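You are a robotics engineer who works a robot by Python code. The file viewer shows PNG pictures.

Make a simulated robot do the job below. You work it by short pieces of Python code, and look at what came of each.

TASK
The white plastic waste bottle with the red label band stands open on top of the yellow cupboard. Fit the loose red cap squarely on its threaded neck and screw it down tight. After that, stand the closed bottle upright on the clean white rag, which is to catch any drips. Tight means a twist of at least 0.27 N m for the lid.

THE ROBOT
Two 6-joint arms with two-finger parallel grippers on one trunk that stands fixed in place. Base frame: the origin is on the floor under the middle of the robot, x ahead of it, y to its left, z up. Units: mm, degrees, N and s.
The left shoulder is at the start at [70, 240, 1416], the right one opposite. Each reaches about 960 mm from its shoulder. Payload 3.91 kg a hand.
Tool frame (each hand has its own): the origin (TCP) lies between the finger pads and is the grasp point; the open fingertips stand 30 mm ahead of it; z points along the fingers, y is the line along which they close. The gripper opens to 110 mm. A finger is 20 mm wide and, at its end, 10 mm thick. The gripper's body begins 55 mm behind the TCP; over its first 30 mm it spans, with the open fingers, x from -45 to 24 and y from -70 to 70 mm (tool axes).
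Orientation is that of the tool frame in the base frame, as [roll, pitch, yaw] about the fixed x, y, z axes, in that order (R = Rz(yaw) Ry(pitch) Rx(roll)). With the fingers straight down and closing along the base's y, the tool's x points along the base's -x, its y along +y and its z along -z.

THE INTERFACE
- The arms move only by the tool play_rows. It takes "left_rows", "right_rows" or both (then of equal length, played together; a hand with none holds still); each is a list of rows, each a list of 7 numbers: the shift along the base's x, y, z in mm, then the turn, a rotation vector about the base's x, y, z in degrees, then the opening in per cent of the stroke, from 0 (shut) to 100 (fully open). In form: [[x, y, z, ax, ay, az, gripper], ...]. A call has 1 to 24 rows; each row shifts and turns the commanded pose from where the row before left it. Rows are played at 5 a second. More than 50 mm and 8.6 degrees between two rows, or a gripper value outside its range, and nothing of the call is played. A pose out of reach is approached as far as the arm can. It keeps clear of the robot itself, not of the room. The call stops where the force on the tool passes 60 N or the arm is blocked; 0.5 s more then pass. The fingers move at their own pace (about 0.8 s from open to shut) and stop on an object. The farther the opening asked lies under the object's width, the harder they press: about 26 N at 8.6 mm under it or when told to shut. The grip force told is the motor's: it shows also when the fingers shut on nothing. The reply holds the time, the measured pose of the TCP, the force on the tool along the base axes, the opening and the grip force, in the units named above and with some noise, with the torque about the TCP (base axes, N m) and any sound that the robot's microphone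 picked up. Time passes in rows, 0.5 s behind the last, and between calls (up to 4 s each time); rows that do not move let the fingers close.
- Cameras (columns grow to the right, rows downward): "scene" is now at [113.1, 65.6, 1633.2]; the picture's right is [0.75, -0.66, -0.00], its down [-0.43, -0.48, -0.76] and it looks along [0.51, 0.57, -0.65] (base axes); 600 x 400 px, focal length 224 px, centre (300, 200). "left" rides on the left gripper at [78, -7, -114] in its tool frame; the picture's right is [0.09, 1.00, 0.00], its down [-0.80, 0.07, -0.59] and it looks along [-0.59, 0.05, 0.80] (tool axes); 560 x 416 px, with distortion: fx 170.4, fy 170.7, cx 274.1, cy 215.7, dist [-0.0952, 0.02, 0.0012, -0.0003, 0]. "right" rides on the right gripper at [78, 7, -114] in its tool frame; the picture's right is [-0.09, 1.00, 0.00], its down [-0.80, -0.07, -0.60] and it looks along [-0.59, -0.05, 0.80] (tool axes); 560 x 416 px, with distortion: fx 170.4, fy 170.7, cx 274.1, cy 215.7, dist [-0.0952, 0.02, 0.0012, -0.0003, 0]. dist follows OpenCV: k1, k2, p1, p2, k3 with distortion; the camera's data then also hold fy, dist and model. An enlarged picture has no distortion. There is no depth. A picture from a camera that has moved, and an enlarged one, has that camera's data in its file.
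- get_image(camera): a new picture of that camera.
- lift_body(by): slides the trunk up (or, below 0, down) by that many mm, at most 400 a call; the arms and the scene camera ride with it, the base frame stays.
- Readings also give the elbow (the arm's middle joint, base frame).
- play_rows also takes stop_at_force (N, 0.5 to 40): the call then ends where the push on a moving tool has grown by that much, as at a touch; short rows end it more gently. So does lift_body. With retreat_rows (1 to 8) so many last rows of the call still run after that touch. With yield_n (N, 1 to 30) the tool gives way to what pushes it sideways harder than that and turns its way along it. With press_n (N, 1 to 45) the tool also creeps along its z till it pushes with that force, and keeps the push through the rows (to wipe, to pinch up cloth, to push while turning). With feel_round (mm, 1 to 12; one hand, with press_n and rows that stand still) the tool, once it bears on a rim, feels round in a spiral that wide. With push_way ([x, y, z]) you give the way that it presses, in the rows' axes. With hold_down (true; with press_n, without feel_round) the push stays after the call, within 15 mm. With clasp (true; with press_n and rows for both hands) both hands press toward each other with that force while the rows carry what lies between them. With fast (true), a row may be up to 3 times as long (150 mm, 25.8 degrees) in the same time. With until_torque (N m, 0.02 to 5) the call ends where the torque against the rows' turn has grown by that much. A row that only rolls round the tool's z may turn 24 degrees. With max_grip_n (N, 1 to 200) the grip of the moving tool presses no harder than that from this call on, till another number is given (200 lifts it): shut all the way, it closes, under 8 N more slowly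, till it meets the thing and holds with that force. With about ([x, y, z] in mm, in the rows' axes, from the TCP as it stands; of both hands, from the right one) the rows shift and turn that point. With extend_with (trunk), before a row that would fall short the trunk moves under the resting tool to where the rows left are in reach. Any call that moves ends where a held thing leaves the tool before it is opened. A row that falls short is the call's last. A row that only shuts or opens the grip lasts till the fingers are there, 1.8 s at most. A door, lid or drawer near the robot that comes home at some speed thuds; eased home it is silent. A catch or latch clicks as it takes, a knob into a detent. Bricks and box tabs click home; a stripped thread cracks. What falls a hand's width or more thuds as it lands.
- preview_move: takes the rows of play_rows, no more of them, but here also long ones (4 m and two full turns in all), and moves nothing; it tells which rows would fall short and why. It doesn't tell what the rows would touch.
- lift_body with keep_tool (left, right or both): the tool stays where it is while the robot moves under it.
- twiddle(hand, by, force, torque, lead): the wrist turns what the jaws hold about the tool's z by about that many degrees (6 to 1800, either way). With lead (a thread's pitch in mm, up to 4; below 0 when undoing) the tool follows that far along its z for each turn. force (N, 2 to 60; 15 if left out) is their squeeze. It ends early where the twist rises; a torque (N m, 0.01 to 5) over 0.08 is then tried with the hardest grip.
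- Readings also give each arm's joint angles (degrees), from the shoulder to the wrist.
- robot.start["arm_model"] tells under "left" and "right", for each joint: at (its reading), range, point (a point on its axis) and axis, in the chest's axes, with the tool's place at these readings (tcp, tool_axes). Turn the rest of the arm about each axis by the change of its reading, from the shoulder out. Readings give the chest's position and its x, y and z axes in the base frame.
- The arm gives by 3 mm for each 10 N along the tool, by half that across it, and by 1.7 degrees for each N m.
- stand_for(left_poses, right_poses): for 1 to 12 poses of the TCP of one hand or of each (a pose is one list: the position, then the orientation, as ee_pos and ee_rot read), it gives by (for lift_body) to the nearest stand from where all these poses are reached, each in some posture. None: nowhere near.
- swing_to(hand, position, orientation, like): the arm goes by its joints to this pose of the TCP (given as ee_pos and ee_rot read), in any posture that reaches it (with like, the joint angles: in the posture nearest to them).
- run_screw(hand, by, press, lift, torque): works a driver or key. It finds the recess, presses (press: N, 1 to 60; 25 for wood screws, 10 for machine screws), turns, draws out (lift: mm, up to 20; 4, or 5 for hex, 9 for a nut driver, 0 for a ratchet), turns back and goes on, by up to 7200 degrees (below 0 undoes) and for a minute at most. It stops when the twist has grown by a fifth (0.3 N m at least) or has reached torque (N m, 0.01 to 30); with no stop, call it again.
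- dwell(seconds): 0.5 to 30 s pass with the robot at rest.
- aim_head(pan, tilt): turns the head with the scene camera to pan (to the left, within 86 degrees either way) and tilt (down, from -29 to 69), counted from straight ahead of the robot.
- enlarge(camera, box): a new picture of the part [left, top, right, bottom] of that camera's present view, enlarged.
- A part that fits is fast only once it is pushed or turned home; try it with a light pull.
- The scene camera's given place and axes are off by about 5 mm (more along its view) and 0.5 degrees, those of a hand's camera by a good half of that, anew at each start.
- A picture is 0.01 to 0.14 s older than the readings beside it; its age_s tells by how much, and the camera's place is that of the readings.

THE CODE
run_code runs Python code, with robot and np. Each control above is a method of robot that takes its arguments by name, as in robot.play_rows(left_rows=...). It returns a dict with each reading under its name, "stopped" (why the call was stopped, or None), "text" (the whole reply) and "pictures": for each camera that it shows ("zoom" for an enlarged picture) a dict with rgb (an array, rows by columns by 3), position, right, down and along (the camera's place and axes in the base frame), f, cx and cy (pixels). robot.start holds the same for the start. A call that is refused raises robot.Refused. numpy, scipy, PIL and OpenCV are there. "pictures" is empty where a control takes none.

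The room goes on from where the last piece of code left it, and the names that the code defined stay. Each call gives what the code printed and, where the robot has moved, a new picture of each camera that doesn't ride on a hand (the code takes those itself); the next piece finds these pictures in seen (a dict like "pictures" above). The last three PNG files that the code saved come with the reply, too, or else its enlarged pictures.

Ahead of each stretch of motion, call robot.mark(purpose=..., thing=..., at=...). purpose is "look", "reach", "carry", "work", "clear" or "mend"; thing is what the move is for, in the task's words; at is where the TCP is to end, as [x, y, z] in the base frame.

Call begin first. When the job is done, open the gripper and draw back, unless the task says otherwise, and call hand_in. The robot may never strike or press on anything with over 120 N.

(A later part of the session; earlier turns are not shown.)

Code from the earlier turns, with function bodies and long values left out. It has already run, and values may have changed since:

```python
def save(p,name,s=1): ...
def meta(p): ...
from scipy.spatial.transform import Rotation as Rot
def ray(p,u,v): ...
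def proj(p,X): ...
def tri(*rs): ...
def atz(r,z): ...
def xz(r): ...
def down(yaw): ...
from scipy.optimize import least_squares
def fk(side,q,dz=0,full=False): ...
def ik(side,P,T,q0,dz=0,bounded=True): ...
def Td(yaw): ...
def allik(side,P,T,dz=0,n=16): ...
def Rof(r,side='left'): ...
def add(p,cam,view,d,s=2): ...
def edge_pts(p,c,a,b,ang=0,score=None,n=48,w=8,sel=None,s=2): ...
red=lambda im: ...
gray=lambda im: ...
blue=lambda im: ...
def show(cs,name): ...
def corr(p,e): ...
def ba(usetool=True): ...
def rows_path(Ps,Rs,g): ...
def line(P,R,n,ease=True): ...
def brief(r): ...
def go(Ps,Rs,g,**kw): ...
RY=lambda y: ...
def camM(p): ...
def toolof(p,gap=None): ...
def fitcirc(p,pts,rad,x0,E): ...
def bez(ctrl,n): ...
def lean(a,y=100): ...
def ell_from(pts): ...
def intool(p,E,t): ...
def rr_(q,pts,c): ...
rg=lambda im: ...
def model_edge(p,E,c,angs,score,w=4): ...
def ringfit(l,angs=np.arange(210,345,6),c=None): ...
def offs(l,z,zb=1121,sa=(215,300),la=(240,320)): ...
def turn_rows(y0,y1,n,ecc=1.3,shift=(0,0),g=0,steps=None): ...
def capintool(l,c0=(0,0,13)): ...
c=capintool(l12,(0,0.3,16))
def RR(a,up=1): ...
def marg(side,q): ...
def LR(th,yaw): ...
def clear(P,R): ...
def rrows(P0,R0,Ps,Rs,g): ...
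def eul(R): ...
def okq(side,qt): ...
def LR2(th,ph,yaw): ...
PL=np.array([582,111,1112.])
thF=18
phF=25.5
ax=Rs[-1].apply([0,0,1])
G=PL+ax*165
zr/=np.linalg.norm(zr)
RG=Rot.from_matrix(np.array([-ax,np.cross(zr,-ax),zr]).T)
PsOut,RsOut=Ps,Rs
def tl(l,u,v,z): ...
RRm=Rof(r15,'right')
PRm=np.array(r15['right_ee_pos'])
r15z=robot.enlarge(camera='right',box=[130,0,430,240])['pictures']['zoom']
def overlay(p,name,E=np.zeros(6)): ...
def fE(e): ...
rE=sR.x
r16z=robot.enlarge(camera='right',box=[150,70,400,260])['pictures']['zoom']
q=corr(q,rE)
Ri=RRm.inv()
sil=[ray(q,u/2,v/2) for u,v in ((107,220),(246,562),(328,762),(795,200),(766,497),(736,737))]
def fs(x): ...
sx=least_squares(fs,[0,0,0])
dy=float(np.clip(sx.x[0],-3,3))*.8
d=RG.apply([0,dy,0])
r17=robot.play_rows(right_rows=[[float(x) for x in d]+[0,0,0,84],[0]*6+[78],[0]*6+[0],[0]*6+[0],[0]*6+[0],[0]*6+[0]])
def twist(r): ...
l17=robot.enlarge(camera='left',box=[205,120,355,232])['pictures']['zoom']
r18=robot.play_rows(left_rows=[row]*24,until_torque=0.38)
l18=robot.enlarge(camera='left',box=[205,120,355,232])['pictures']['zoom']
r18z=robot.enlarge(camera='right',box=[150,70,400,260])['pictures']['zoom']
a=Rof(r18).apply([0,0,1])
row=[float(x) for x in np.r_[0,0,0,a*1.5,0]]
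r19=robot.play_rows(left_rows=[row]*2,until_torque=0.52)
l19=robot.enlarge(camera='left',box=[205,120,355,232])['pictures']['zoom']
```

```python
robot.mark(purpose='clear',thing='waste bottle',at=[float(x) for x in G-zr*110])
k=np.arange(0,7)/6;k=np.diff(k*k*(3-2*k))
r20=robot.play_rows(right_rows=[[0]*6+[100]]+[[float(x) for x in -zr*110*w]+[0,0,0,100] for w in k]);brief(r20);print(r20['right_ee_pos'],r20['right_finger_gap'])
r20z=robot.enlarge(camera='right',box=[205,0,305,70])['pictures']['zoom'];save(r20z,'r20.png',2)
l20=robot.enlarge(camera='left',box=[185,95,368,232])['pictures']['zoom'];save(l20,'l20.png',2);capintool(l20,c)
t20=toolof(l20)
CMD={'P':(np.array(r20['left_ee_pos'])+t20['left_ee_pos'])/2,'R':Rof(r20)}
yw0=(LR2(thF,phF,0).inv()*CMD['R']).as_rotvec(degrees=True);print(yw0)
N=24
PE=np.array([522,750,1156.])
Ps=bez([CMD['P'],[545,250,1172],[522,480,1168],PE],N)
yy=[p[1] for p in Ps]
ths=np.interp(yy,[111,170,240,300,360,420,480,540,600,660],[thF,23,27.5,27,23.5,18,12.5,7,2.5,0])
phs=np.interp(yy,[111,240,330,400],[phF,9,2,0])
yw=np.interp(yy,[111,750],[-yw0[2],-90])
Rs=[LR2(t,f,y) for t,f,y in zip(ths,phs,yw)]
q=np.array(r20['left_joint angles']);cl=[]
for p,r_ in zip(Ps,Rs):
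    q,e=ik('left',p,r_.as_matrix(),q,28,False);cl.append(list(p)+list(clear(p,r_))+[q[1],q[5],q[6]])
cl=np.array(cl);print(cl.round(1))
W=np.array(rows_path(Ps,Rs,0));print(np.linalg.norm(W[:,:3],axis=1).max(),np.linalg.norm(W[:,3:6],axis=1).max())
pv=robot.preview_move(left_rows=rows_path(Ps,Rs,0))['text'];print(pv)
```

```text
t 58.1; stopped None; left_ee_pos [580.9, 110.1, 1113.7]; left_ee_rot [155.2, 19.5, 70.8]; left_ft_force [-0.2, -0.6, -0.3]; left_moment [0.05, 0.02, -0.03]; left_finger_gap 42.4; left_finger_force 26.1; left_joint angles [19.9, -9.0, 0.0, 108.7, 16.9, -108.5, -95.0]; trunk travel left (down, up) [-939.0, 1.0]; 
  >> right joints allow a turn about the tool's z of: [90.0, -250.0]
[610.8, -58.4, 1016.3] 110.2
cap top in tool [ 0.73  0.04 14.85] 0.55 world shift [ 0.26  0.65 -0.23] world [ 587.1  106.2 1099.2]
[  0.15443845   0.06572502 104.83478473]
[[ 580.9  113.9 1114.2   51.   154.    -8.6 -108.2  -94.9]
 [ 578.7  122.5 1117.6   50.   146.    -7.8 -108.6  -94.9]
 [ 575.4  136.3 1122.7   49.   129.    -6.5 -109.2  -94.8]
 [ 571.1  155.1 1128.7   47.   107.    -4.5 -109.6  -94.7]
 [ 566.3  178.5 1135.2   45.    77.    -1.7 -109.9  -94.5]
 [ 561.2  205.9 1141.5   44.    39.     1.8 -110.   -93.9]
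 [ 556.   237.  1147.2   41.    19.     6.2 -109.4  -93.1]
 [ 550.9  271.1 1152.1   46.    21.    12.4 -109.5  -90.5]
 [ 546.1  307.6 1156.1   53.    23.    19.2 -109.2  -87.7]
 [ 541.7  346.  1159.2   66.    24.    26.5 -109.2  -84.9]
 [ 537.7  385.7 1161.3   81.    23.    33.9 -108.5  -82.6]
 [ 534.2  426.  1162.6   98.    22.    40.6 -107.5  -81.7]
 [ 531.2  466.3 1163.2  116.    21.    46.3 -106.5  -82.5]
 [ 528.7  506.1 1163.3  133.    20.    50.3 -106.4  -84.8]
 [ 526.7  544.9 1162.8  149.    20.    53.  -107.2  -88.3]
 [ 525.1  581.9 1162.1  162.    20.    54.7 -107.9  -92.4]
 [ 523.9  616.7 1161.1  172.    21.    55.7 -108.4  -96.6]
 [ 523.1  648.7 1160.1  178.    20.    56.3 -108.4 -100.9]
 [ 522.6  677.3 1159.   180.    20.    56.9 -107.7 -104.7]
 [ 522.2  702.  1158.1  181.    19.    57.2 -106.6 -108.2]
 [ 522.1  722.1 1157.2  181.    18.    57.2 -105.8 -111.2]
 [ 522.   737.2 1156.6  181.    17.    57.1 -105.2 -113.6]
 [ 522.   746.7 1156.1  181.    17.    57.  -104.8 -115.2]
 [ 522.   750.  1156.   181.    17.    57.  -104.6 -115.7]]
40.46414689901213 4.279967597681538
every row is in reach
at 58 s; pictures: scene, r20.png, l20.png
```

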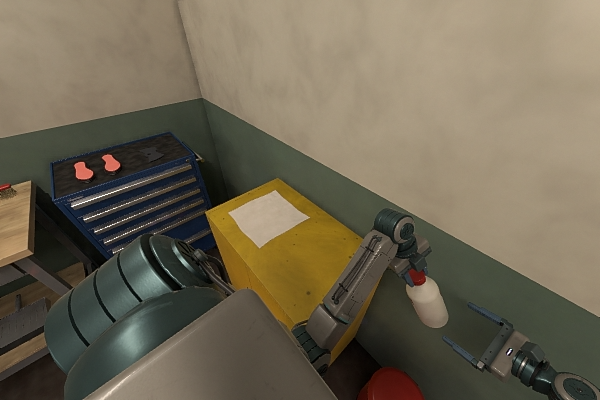

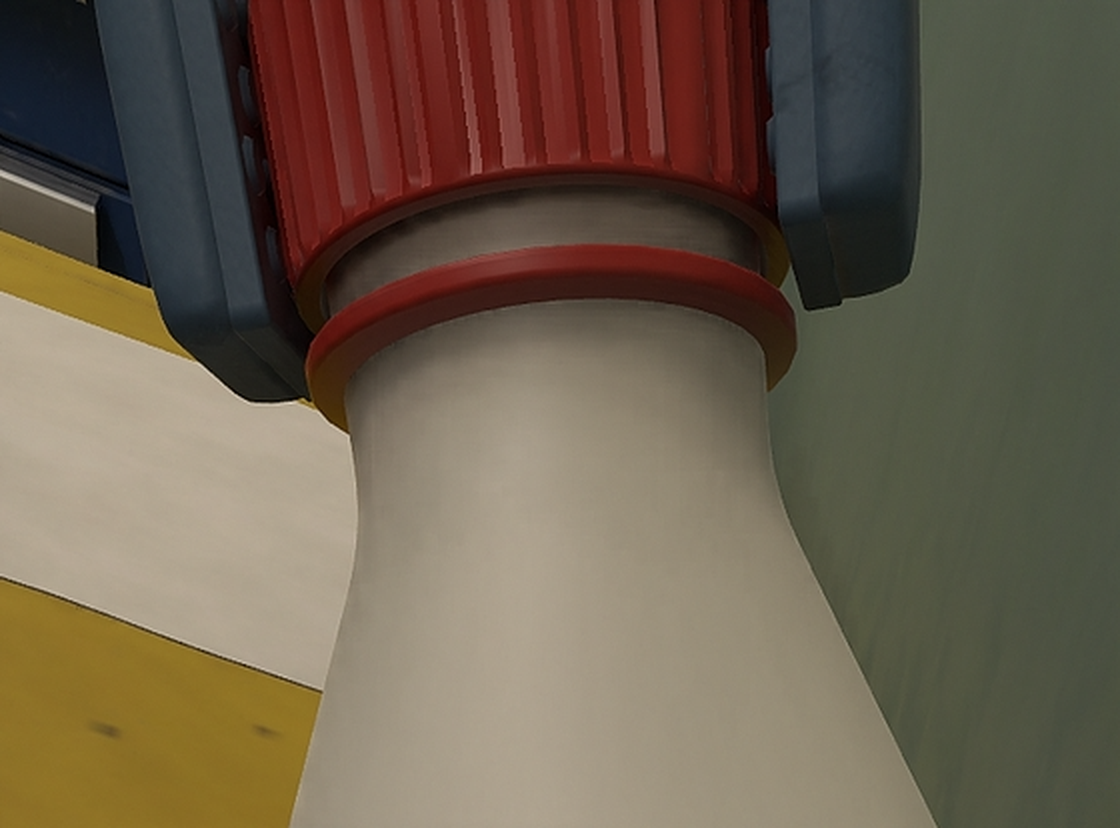

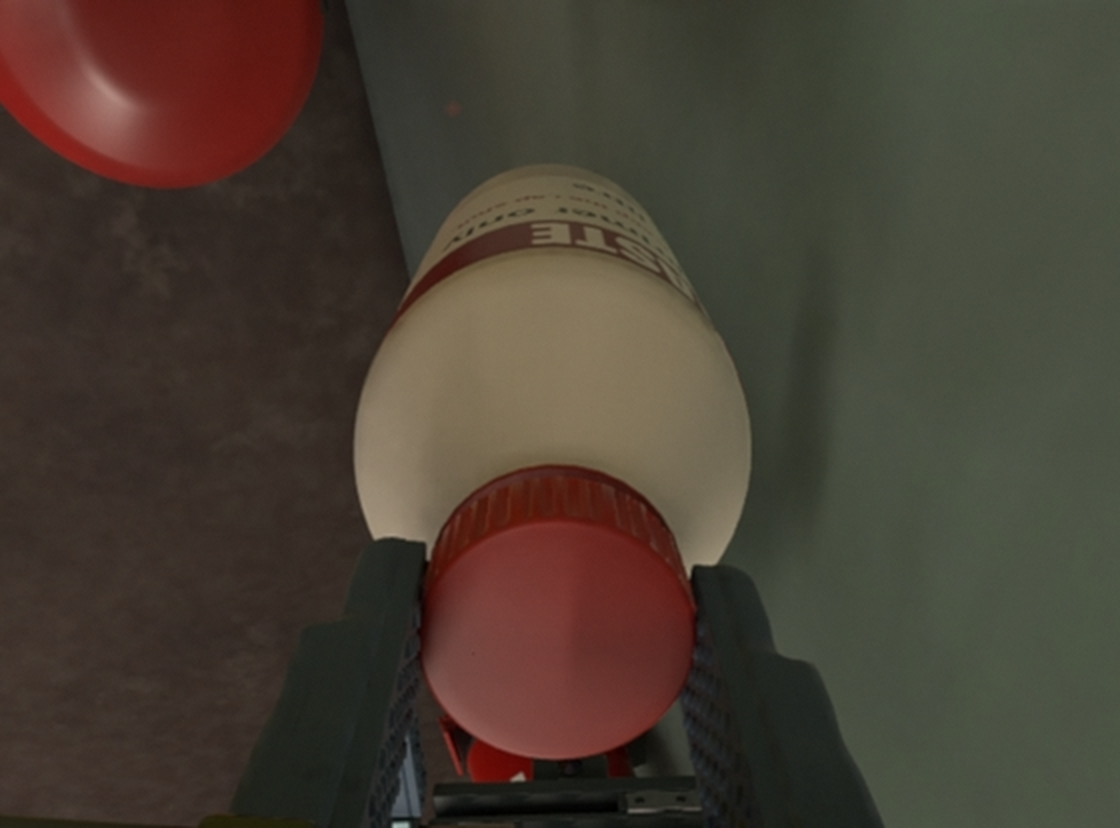

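```python
robot.mark(purpose='carry',thing='waste bottle',at=[522,750,1141])
r21=go(Ps,Rs,0)
if r21['stopped'] is None and np.linalg.norm(np.array(r21['left_ee_pos'])-PE)<6:
    r22=robot.play_rows(left_rows=[[0,0,-4,0,0,0,0]]*2+[[0,0,-2,0,0,0,0]]*9,stop_at_force=2.5);brief(r22)
l22=robot.enlarge(camera='left',box=[150,50,400,237])['pictures']['zoom'];save(l22,'l22.png',2);print(toolof(l22))
z22=robot.enlarge(camera='scene',box=[205,150,335,250])['pictures']['zoom'];save(z22,'z22.png',2)
```

```text
t 64.3; stopped None; left_ee_pos [521.0, 750.3, 1155.3]; left_ee_rot [179.8, 0.0, 89.9]; left_ft_force [-0.3, -0.1, -1.0]; left_moment [0.0, -0.01, 0.01]; left_finger_gap 42.4; left_finger_force 25.4; left_joint angles [32.3, 57.8, 0.0, 61.5, 47.9, -104.5, -114.7]; trunk travel left (down, up) [-939.0, 1.0]; 
  >> left joints allow a turn about the tool's z of: [50.0, -280.0]
t 66.5; stopped stopped in row 9 (left hand): the force on the tool changed by as much as was asked; the commanded pose now lies on the row's line, as far along as the tool got; left_ee_pos [521.0, 748.4, 1139.6]; left_ee_rot [179.9, 0.1, 89.9]; left_ft_force [-0.8, 0.1, 1.1]; left_moment [-0.01, 0.02, -0.02]; left_finger_gap 42.4; left_finger_force 26.0; left_joint angles [31.4, 57.1, 0.0, 60.7, 47.6, -102.9, -115.0]; trunk travel left (down, up) [-939.0, 1.0]; 
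  >> left joints allow a turn about the tool's z of: [50.0, -280.0]
  >> stopped in row 9 (left hand): the force on the tool changed by as much as was asked; the commanded pose now lies on the row's line, as far along as the tool got
{'left_ee_pos': array([ 522.27340658,  749.36063844, 1139.23747827]), 'left_ee_rot': array([179.92787197,   0.1675452 ,  89.94872882]), 'left_finger_gap': None}
at 67 s; pictures: scene, l22.png, z22.png
```

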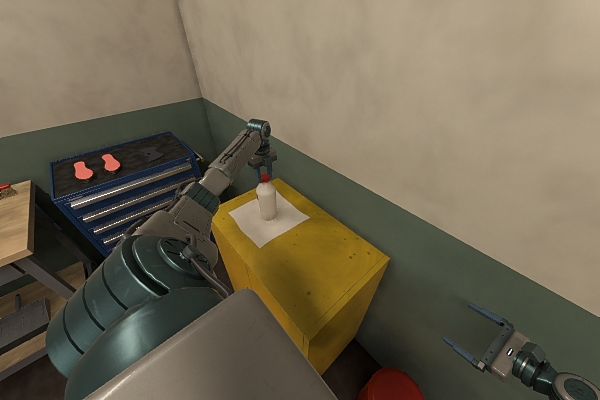

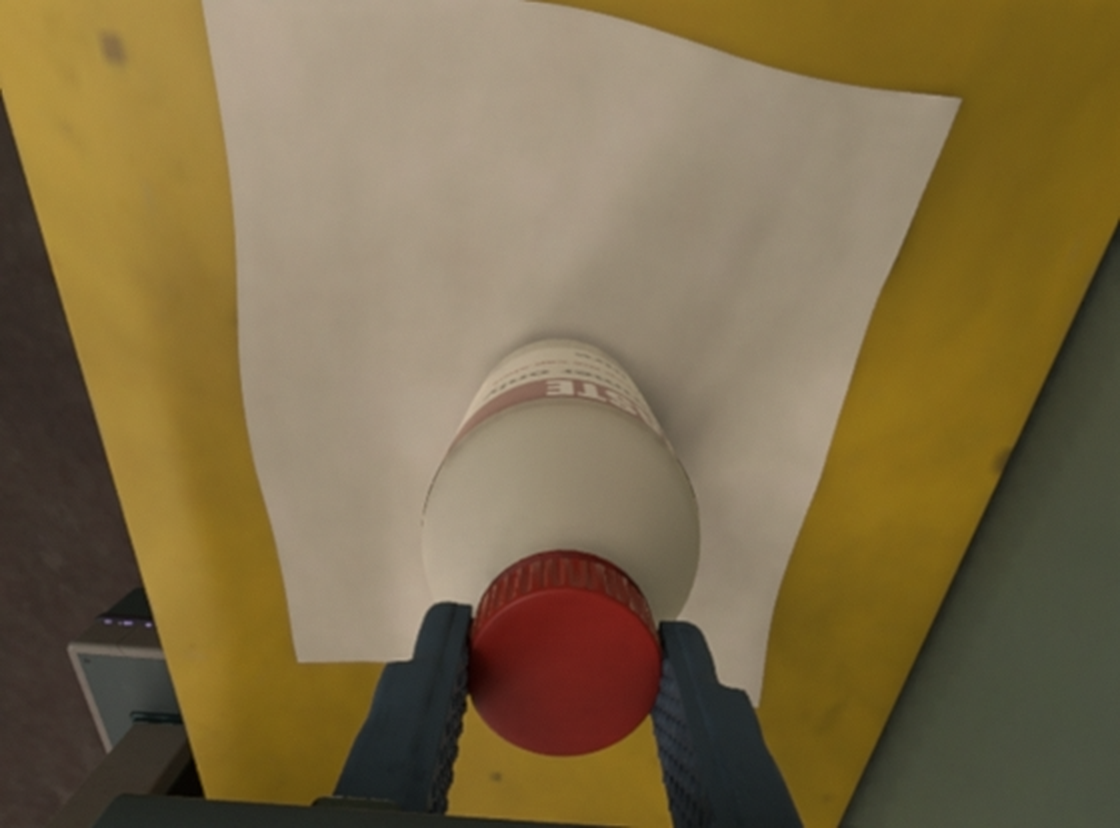

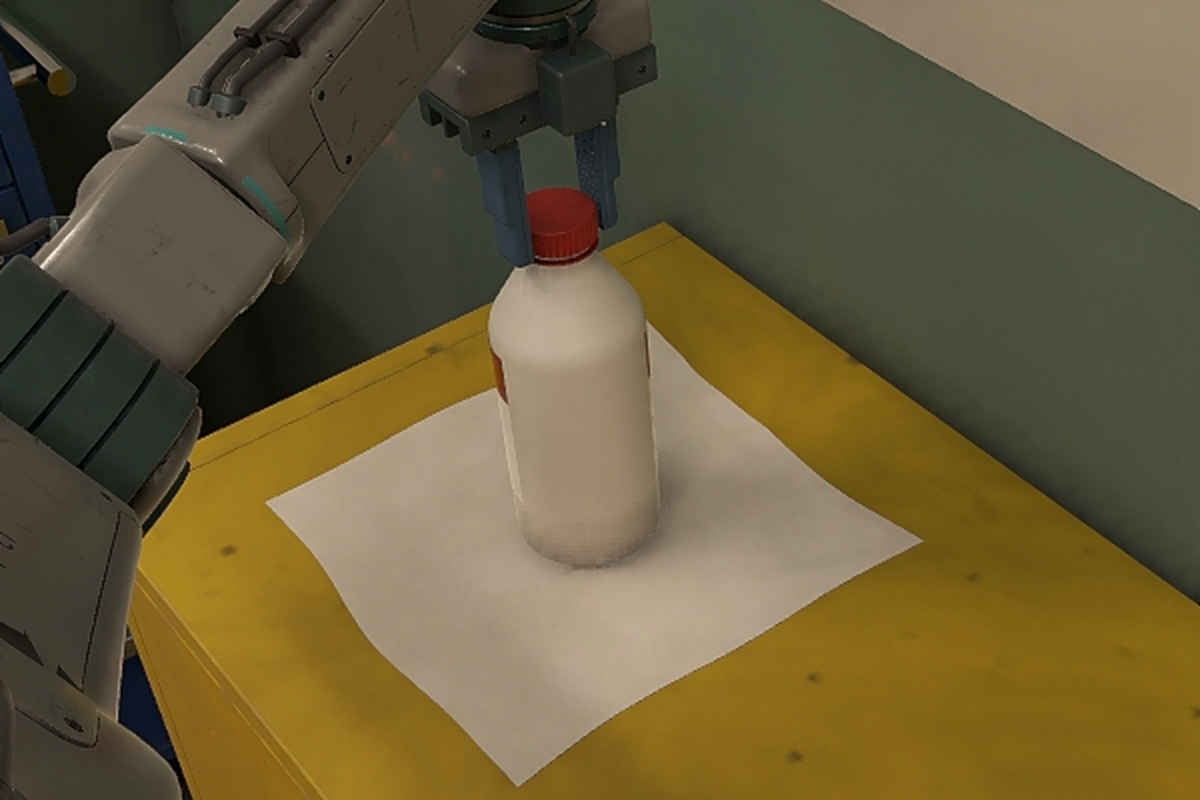

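```python
CMD={'P':np.array([521.7,749,1139.]),'R':RY(-90)}
PF=np.array([465,740,1245.])
Ps=bez([CMD['P'],[521.7,749,1195],[515,748,1230],PF],7)
Rs=[Rot.from_rotvec(np.radians(a_)*np.array([0.7,-0.7,0]))*RY(-90) for a_ in (0,0,0.5,2.5,5.5,8,9)]
Ps=[CMD['P'].copy()]+Ps;Rs=[RY(-90)]+Rs;gs=[70,85]+[100]*6
pv=robot.preview_move(left_rows=rows_path(Ps,Rs,gs))['text'];print(pv)
if 'every row' in pv:
    robot.mark(purpose='clear',thing='waste bottle',at=[float(x) for x in PF])
    r23=go(Ps,Rs,gs)
    l23=robot.enlarge(camera='left',box=[200,60,400,210])['pictures']['zoom'];save(l23,'l23.png',2)
    z23=robot.enlarge(camera='scene',box=[205,150,335,250])['pictures']['zoom'];save(z23,'z23.png',2)
```

```text
every row is in reach
t 69.4; stopped None; left_ee_pos [468.6, 742.1, 1243.7]; left_ee_rot [173.8, -6.2, 90.5]; left_ft_force [0.7, -0.2, -0.1]; left_moment [-0.03, 0.02, 0.0]; left_finger_gap 109.9; left_finger_force 0.0; left_joint angles [0.6, 88.5, 0.0, 82.4, 83.0, -83.3, -97.2]; trunk travel left (down, up) [-939.0, 1.0]; 
  >> left joints allow a turn about the tool's z of: [70.0, -270.0]
at 69 s; pictures: scene, l23.png, z23.png
```

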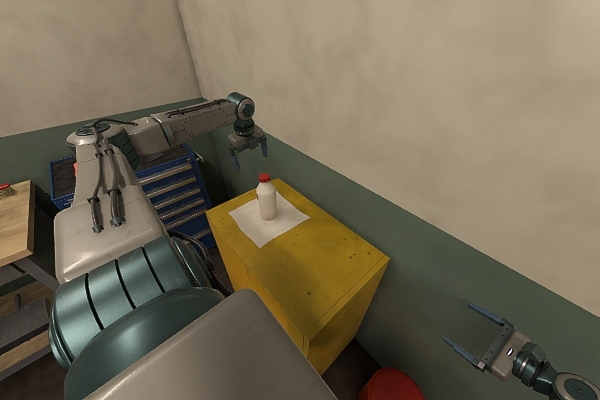

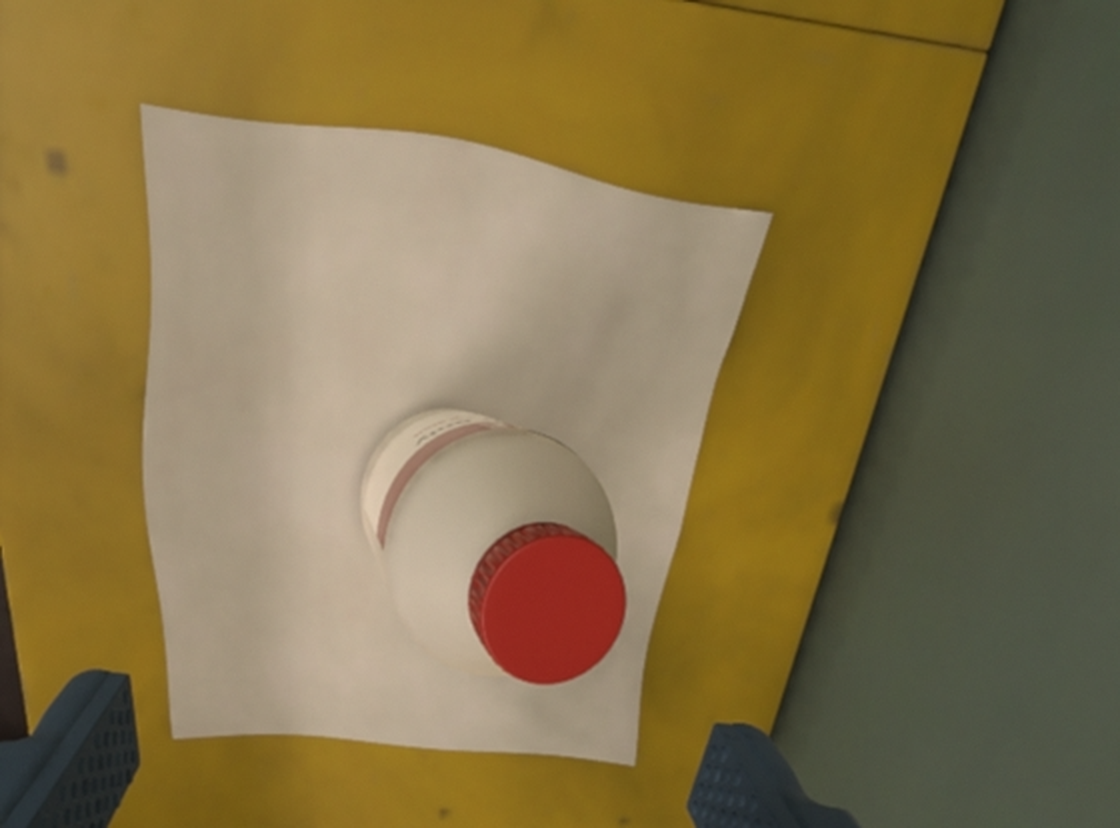

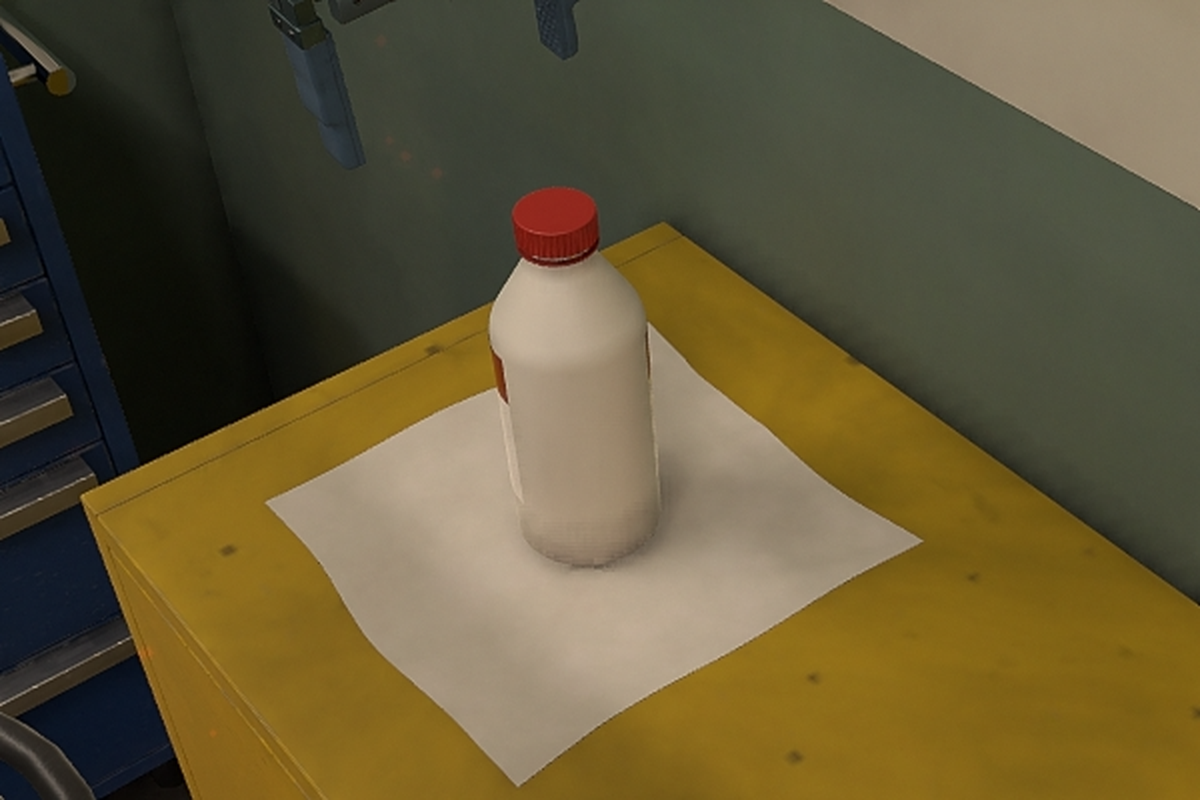

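Request:
hand_in()

```text
Handed in.
```

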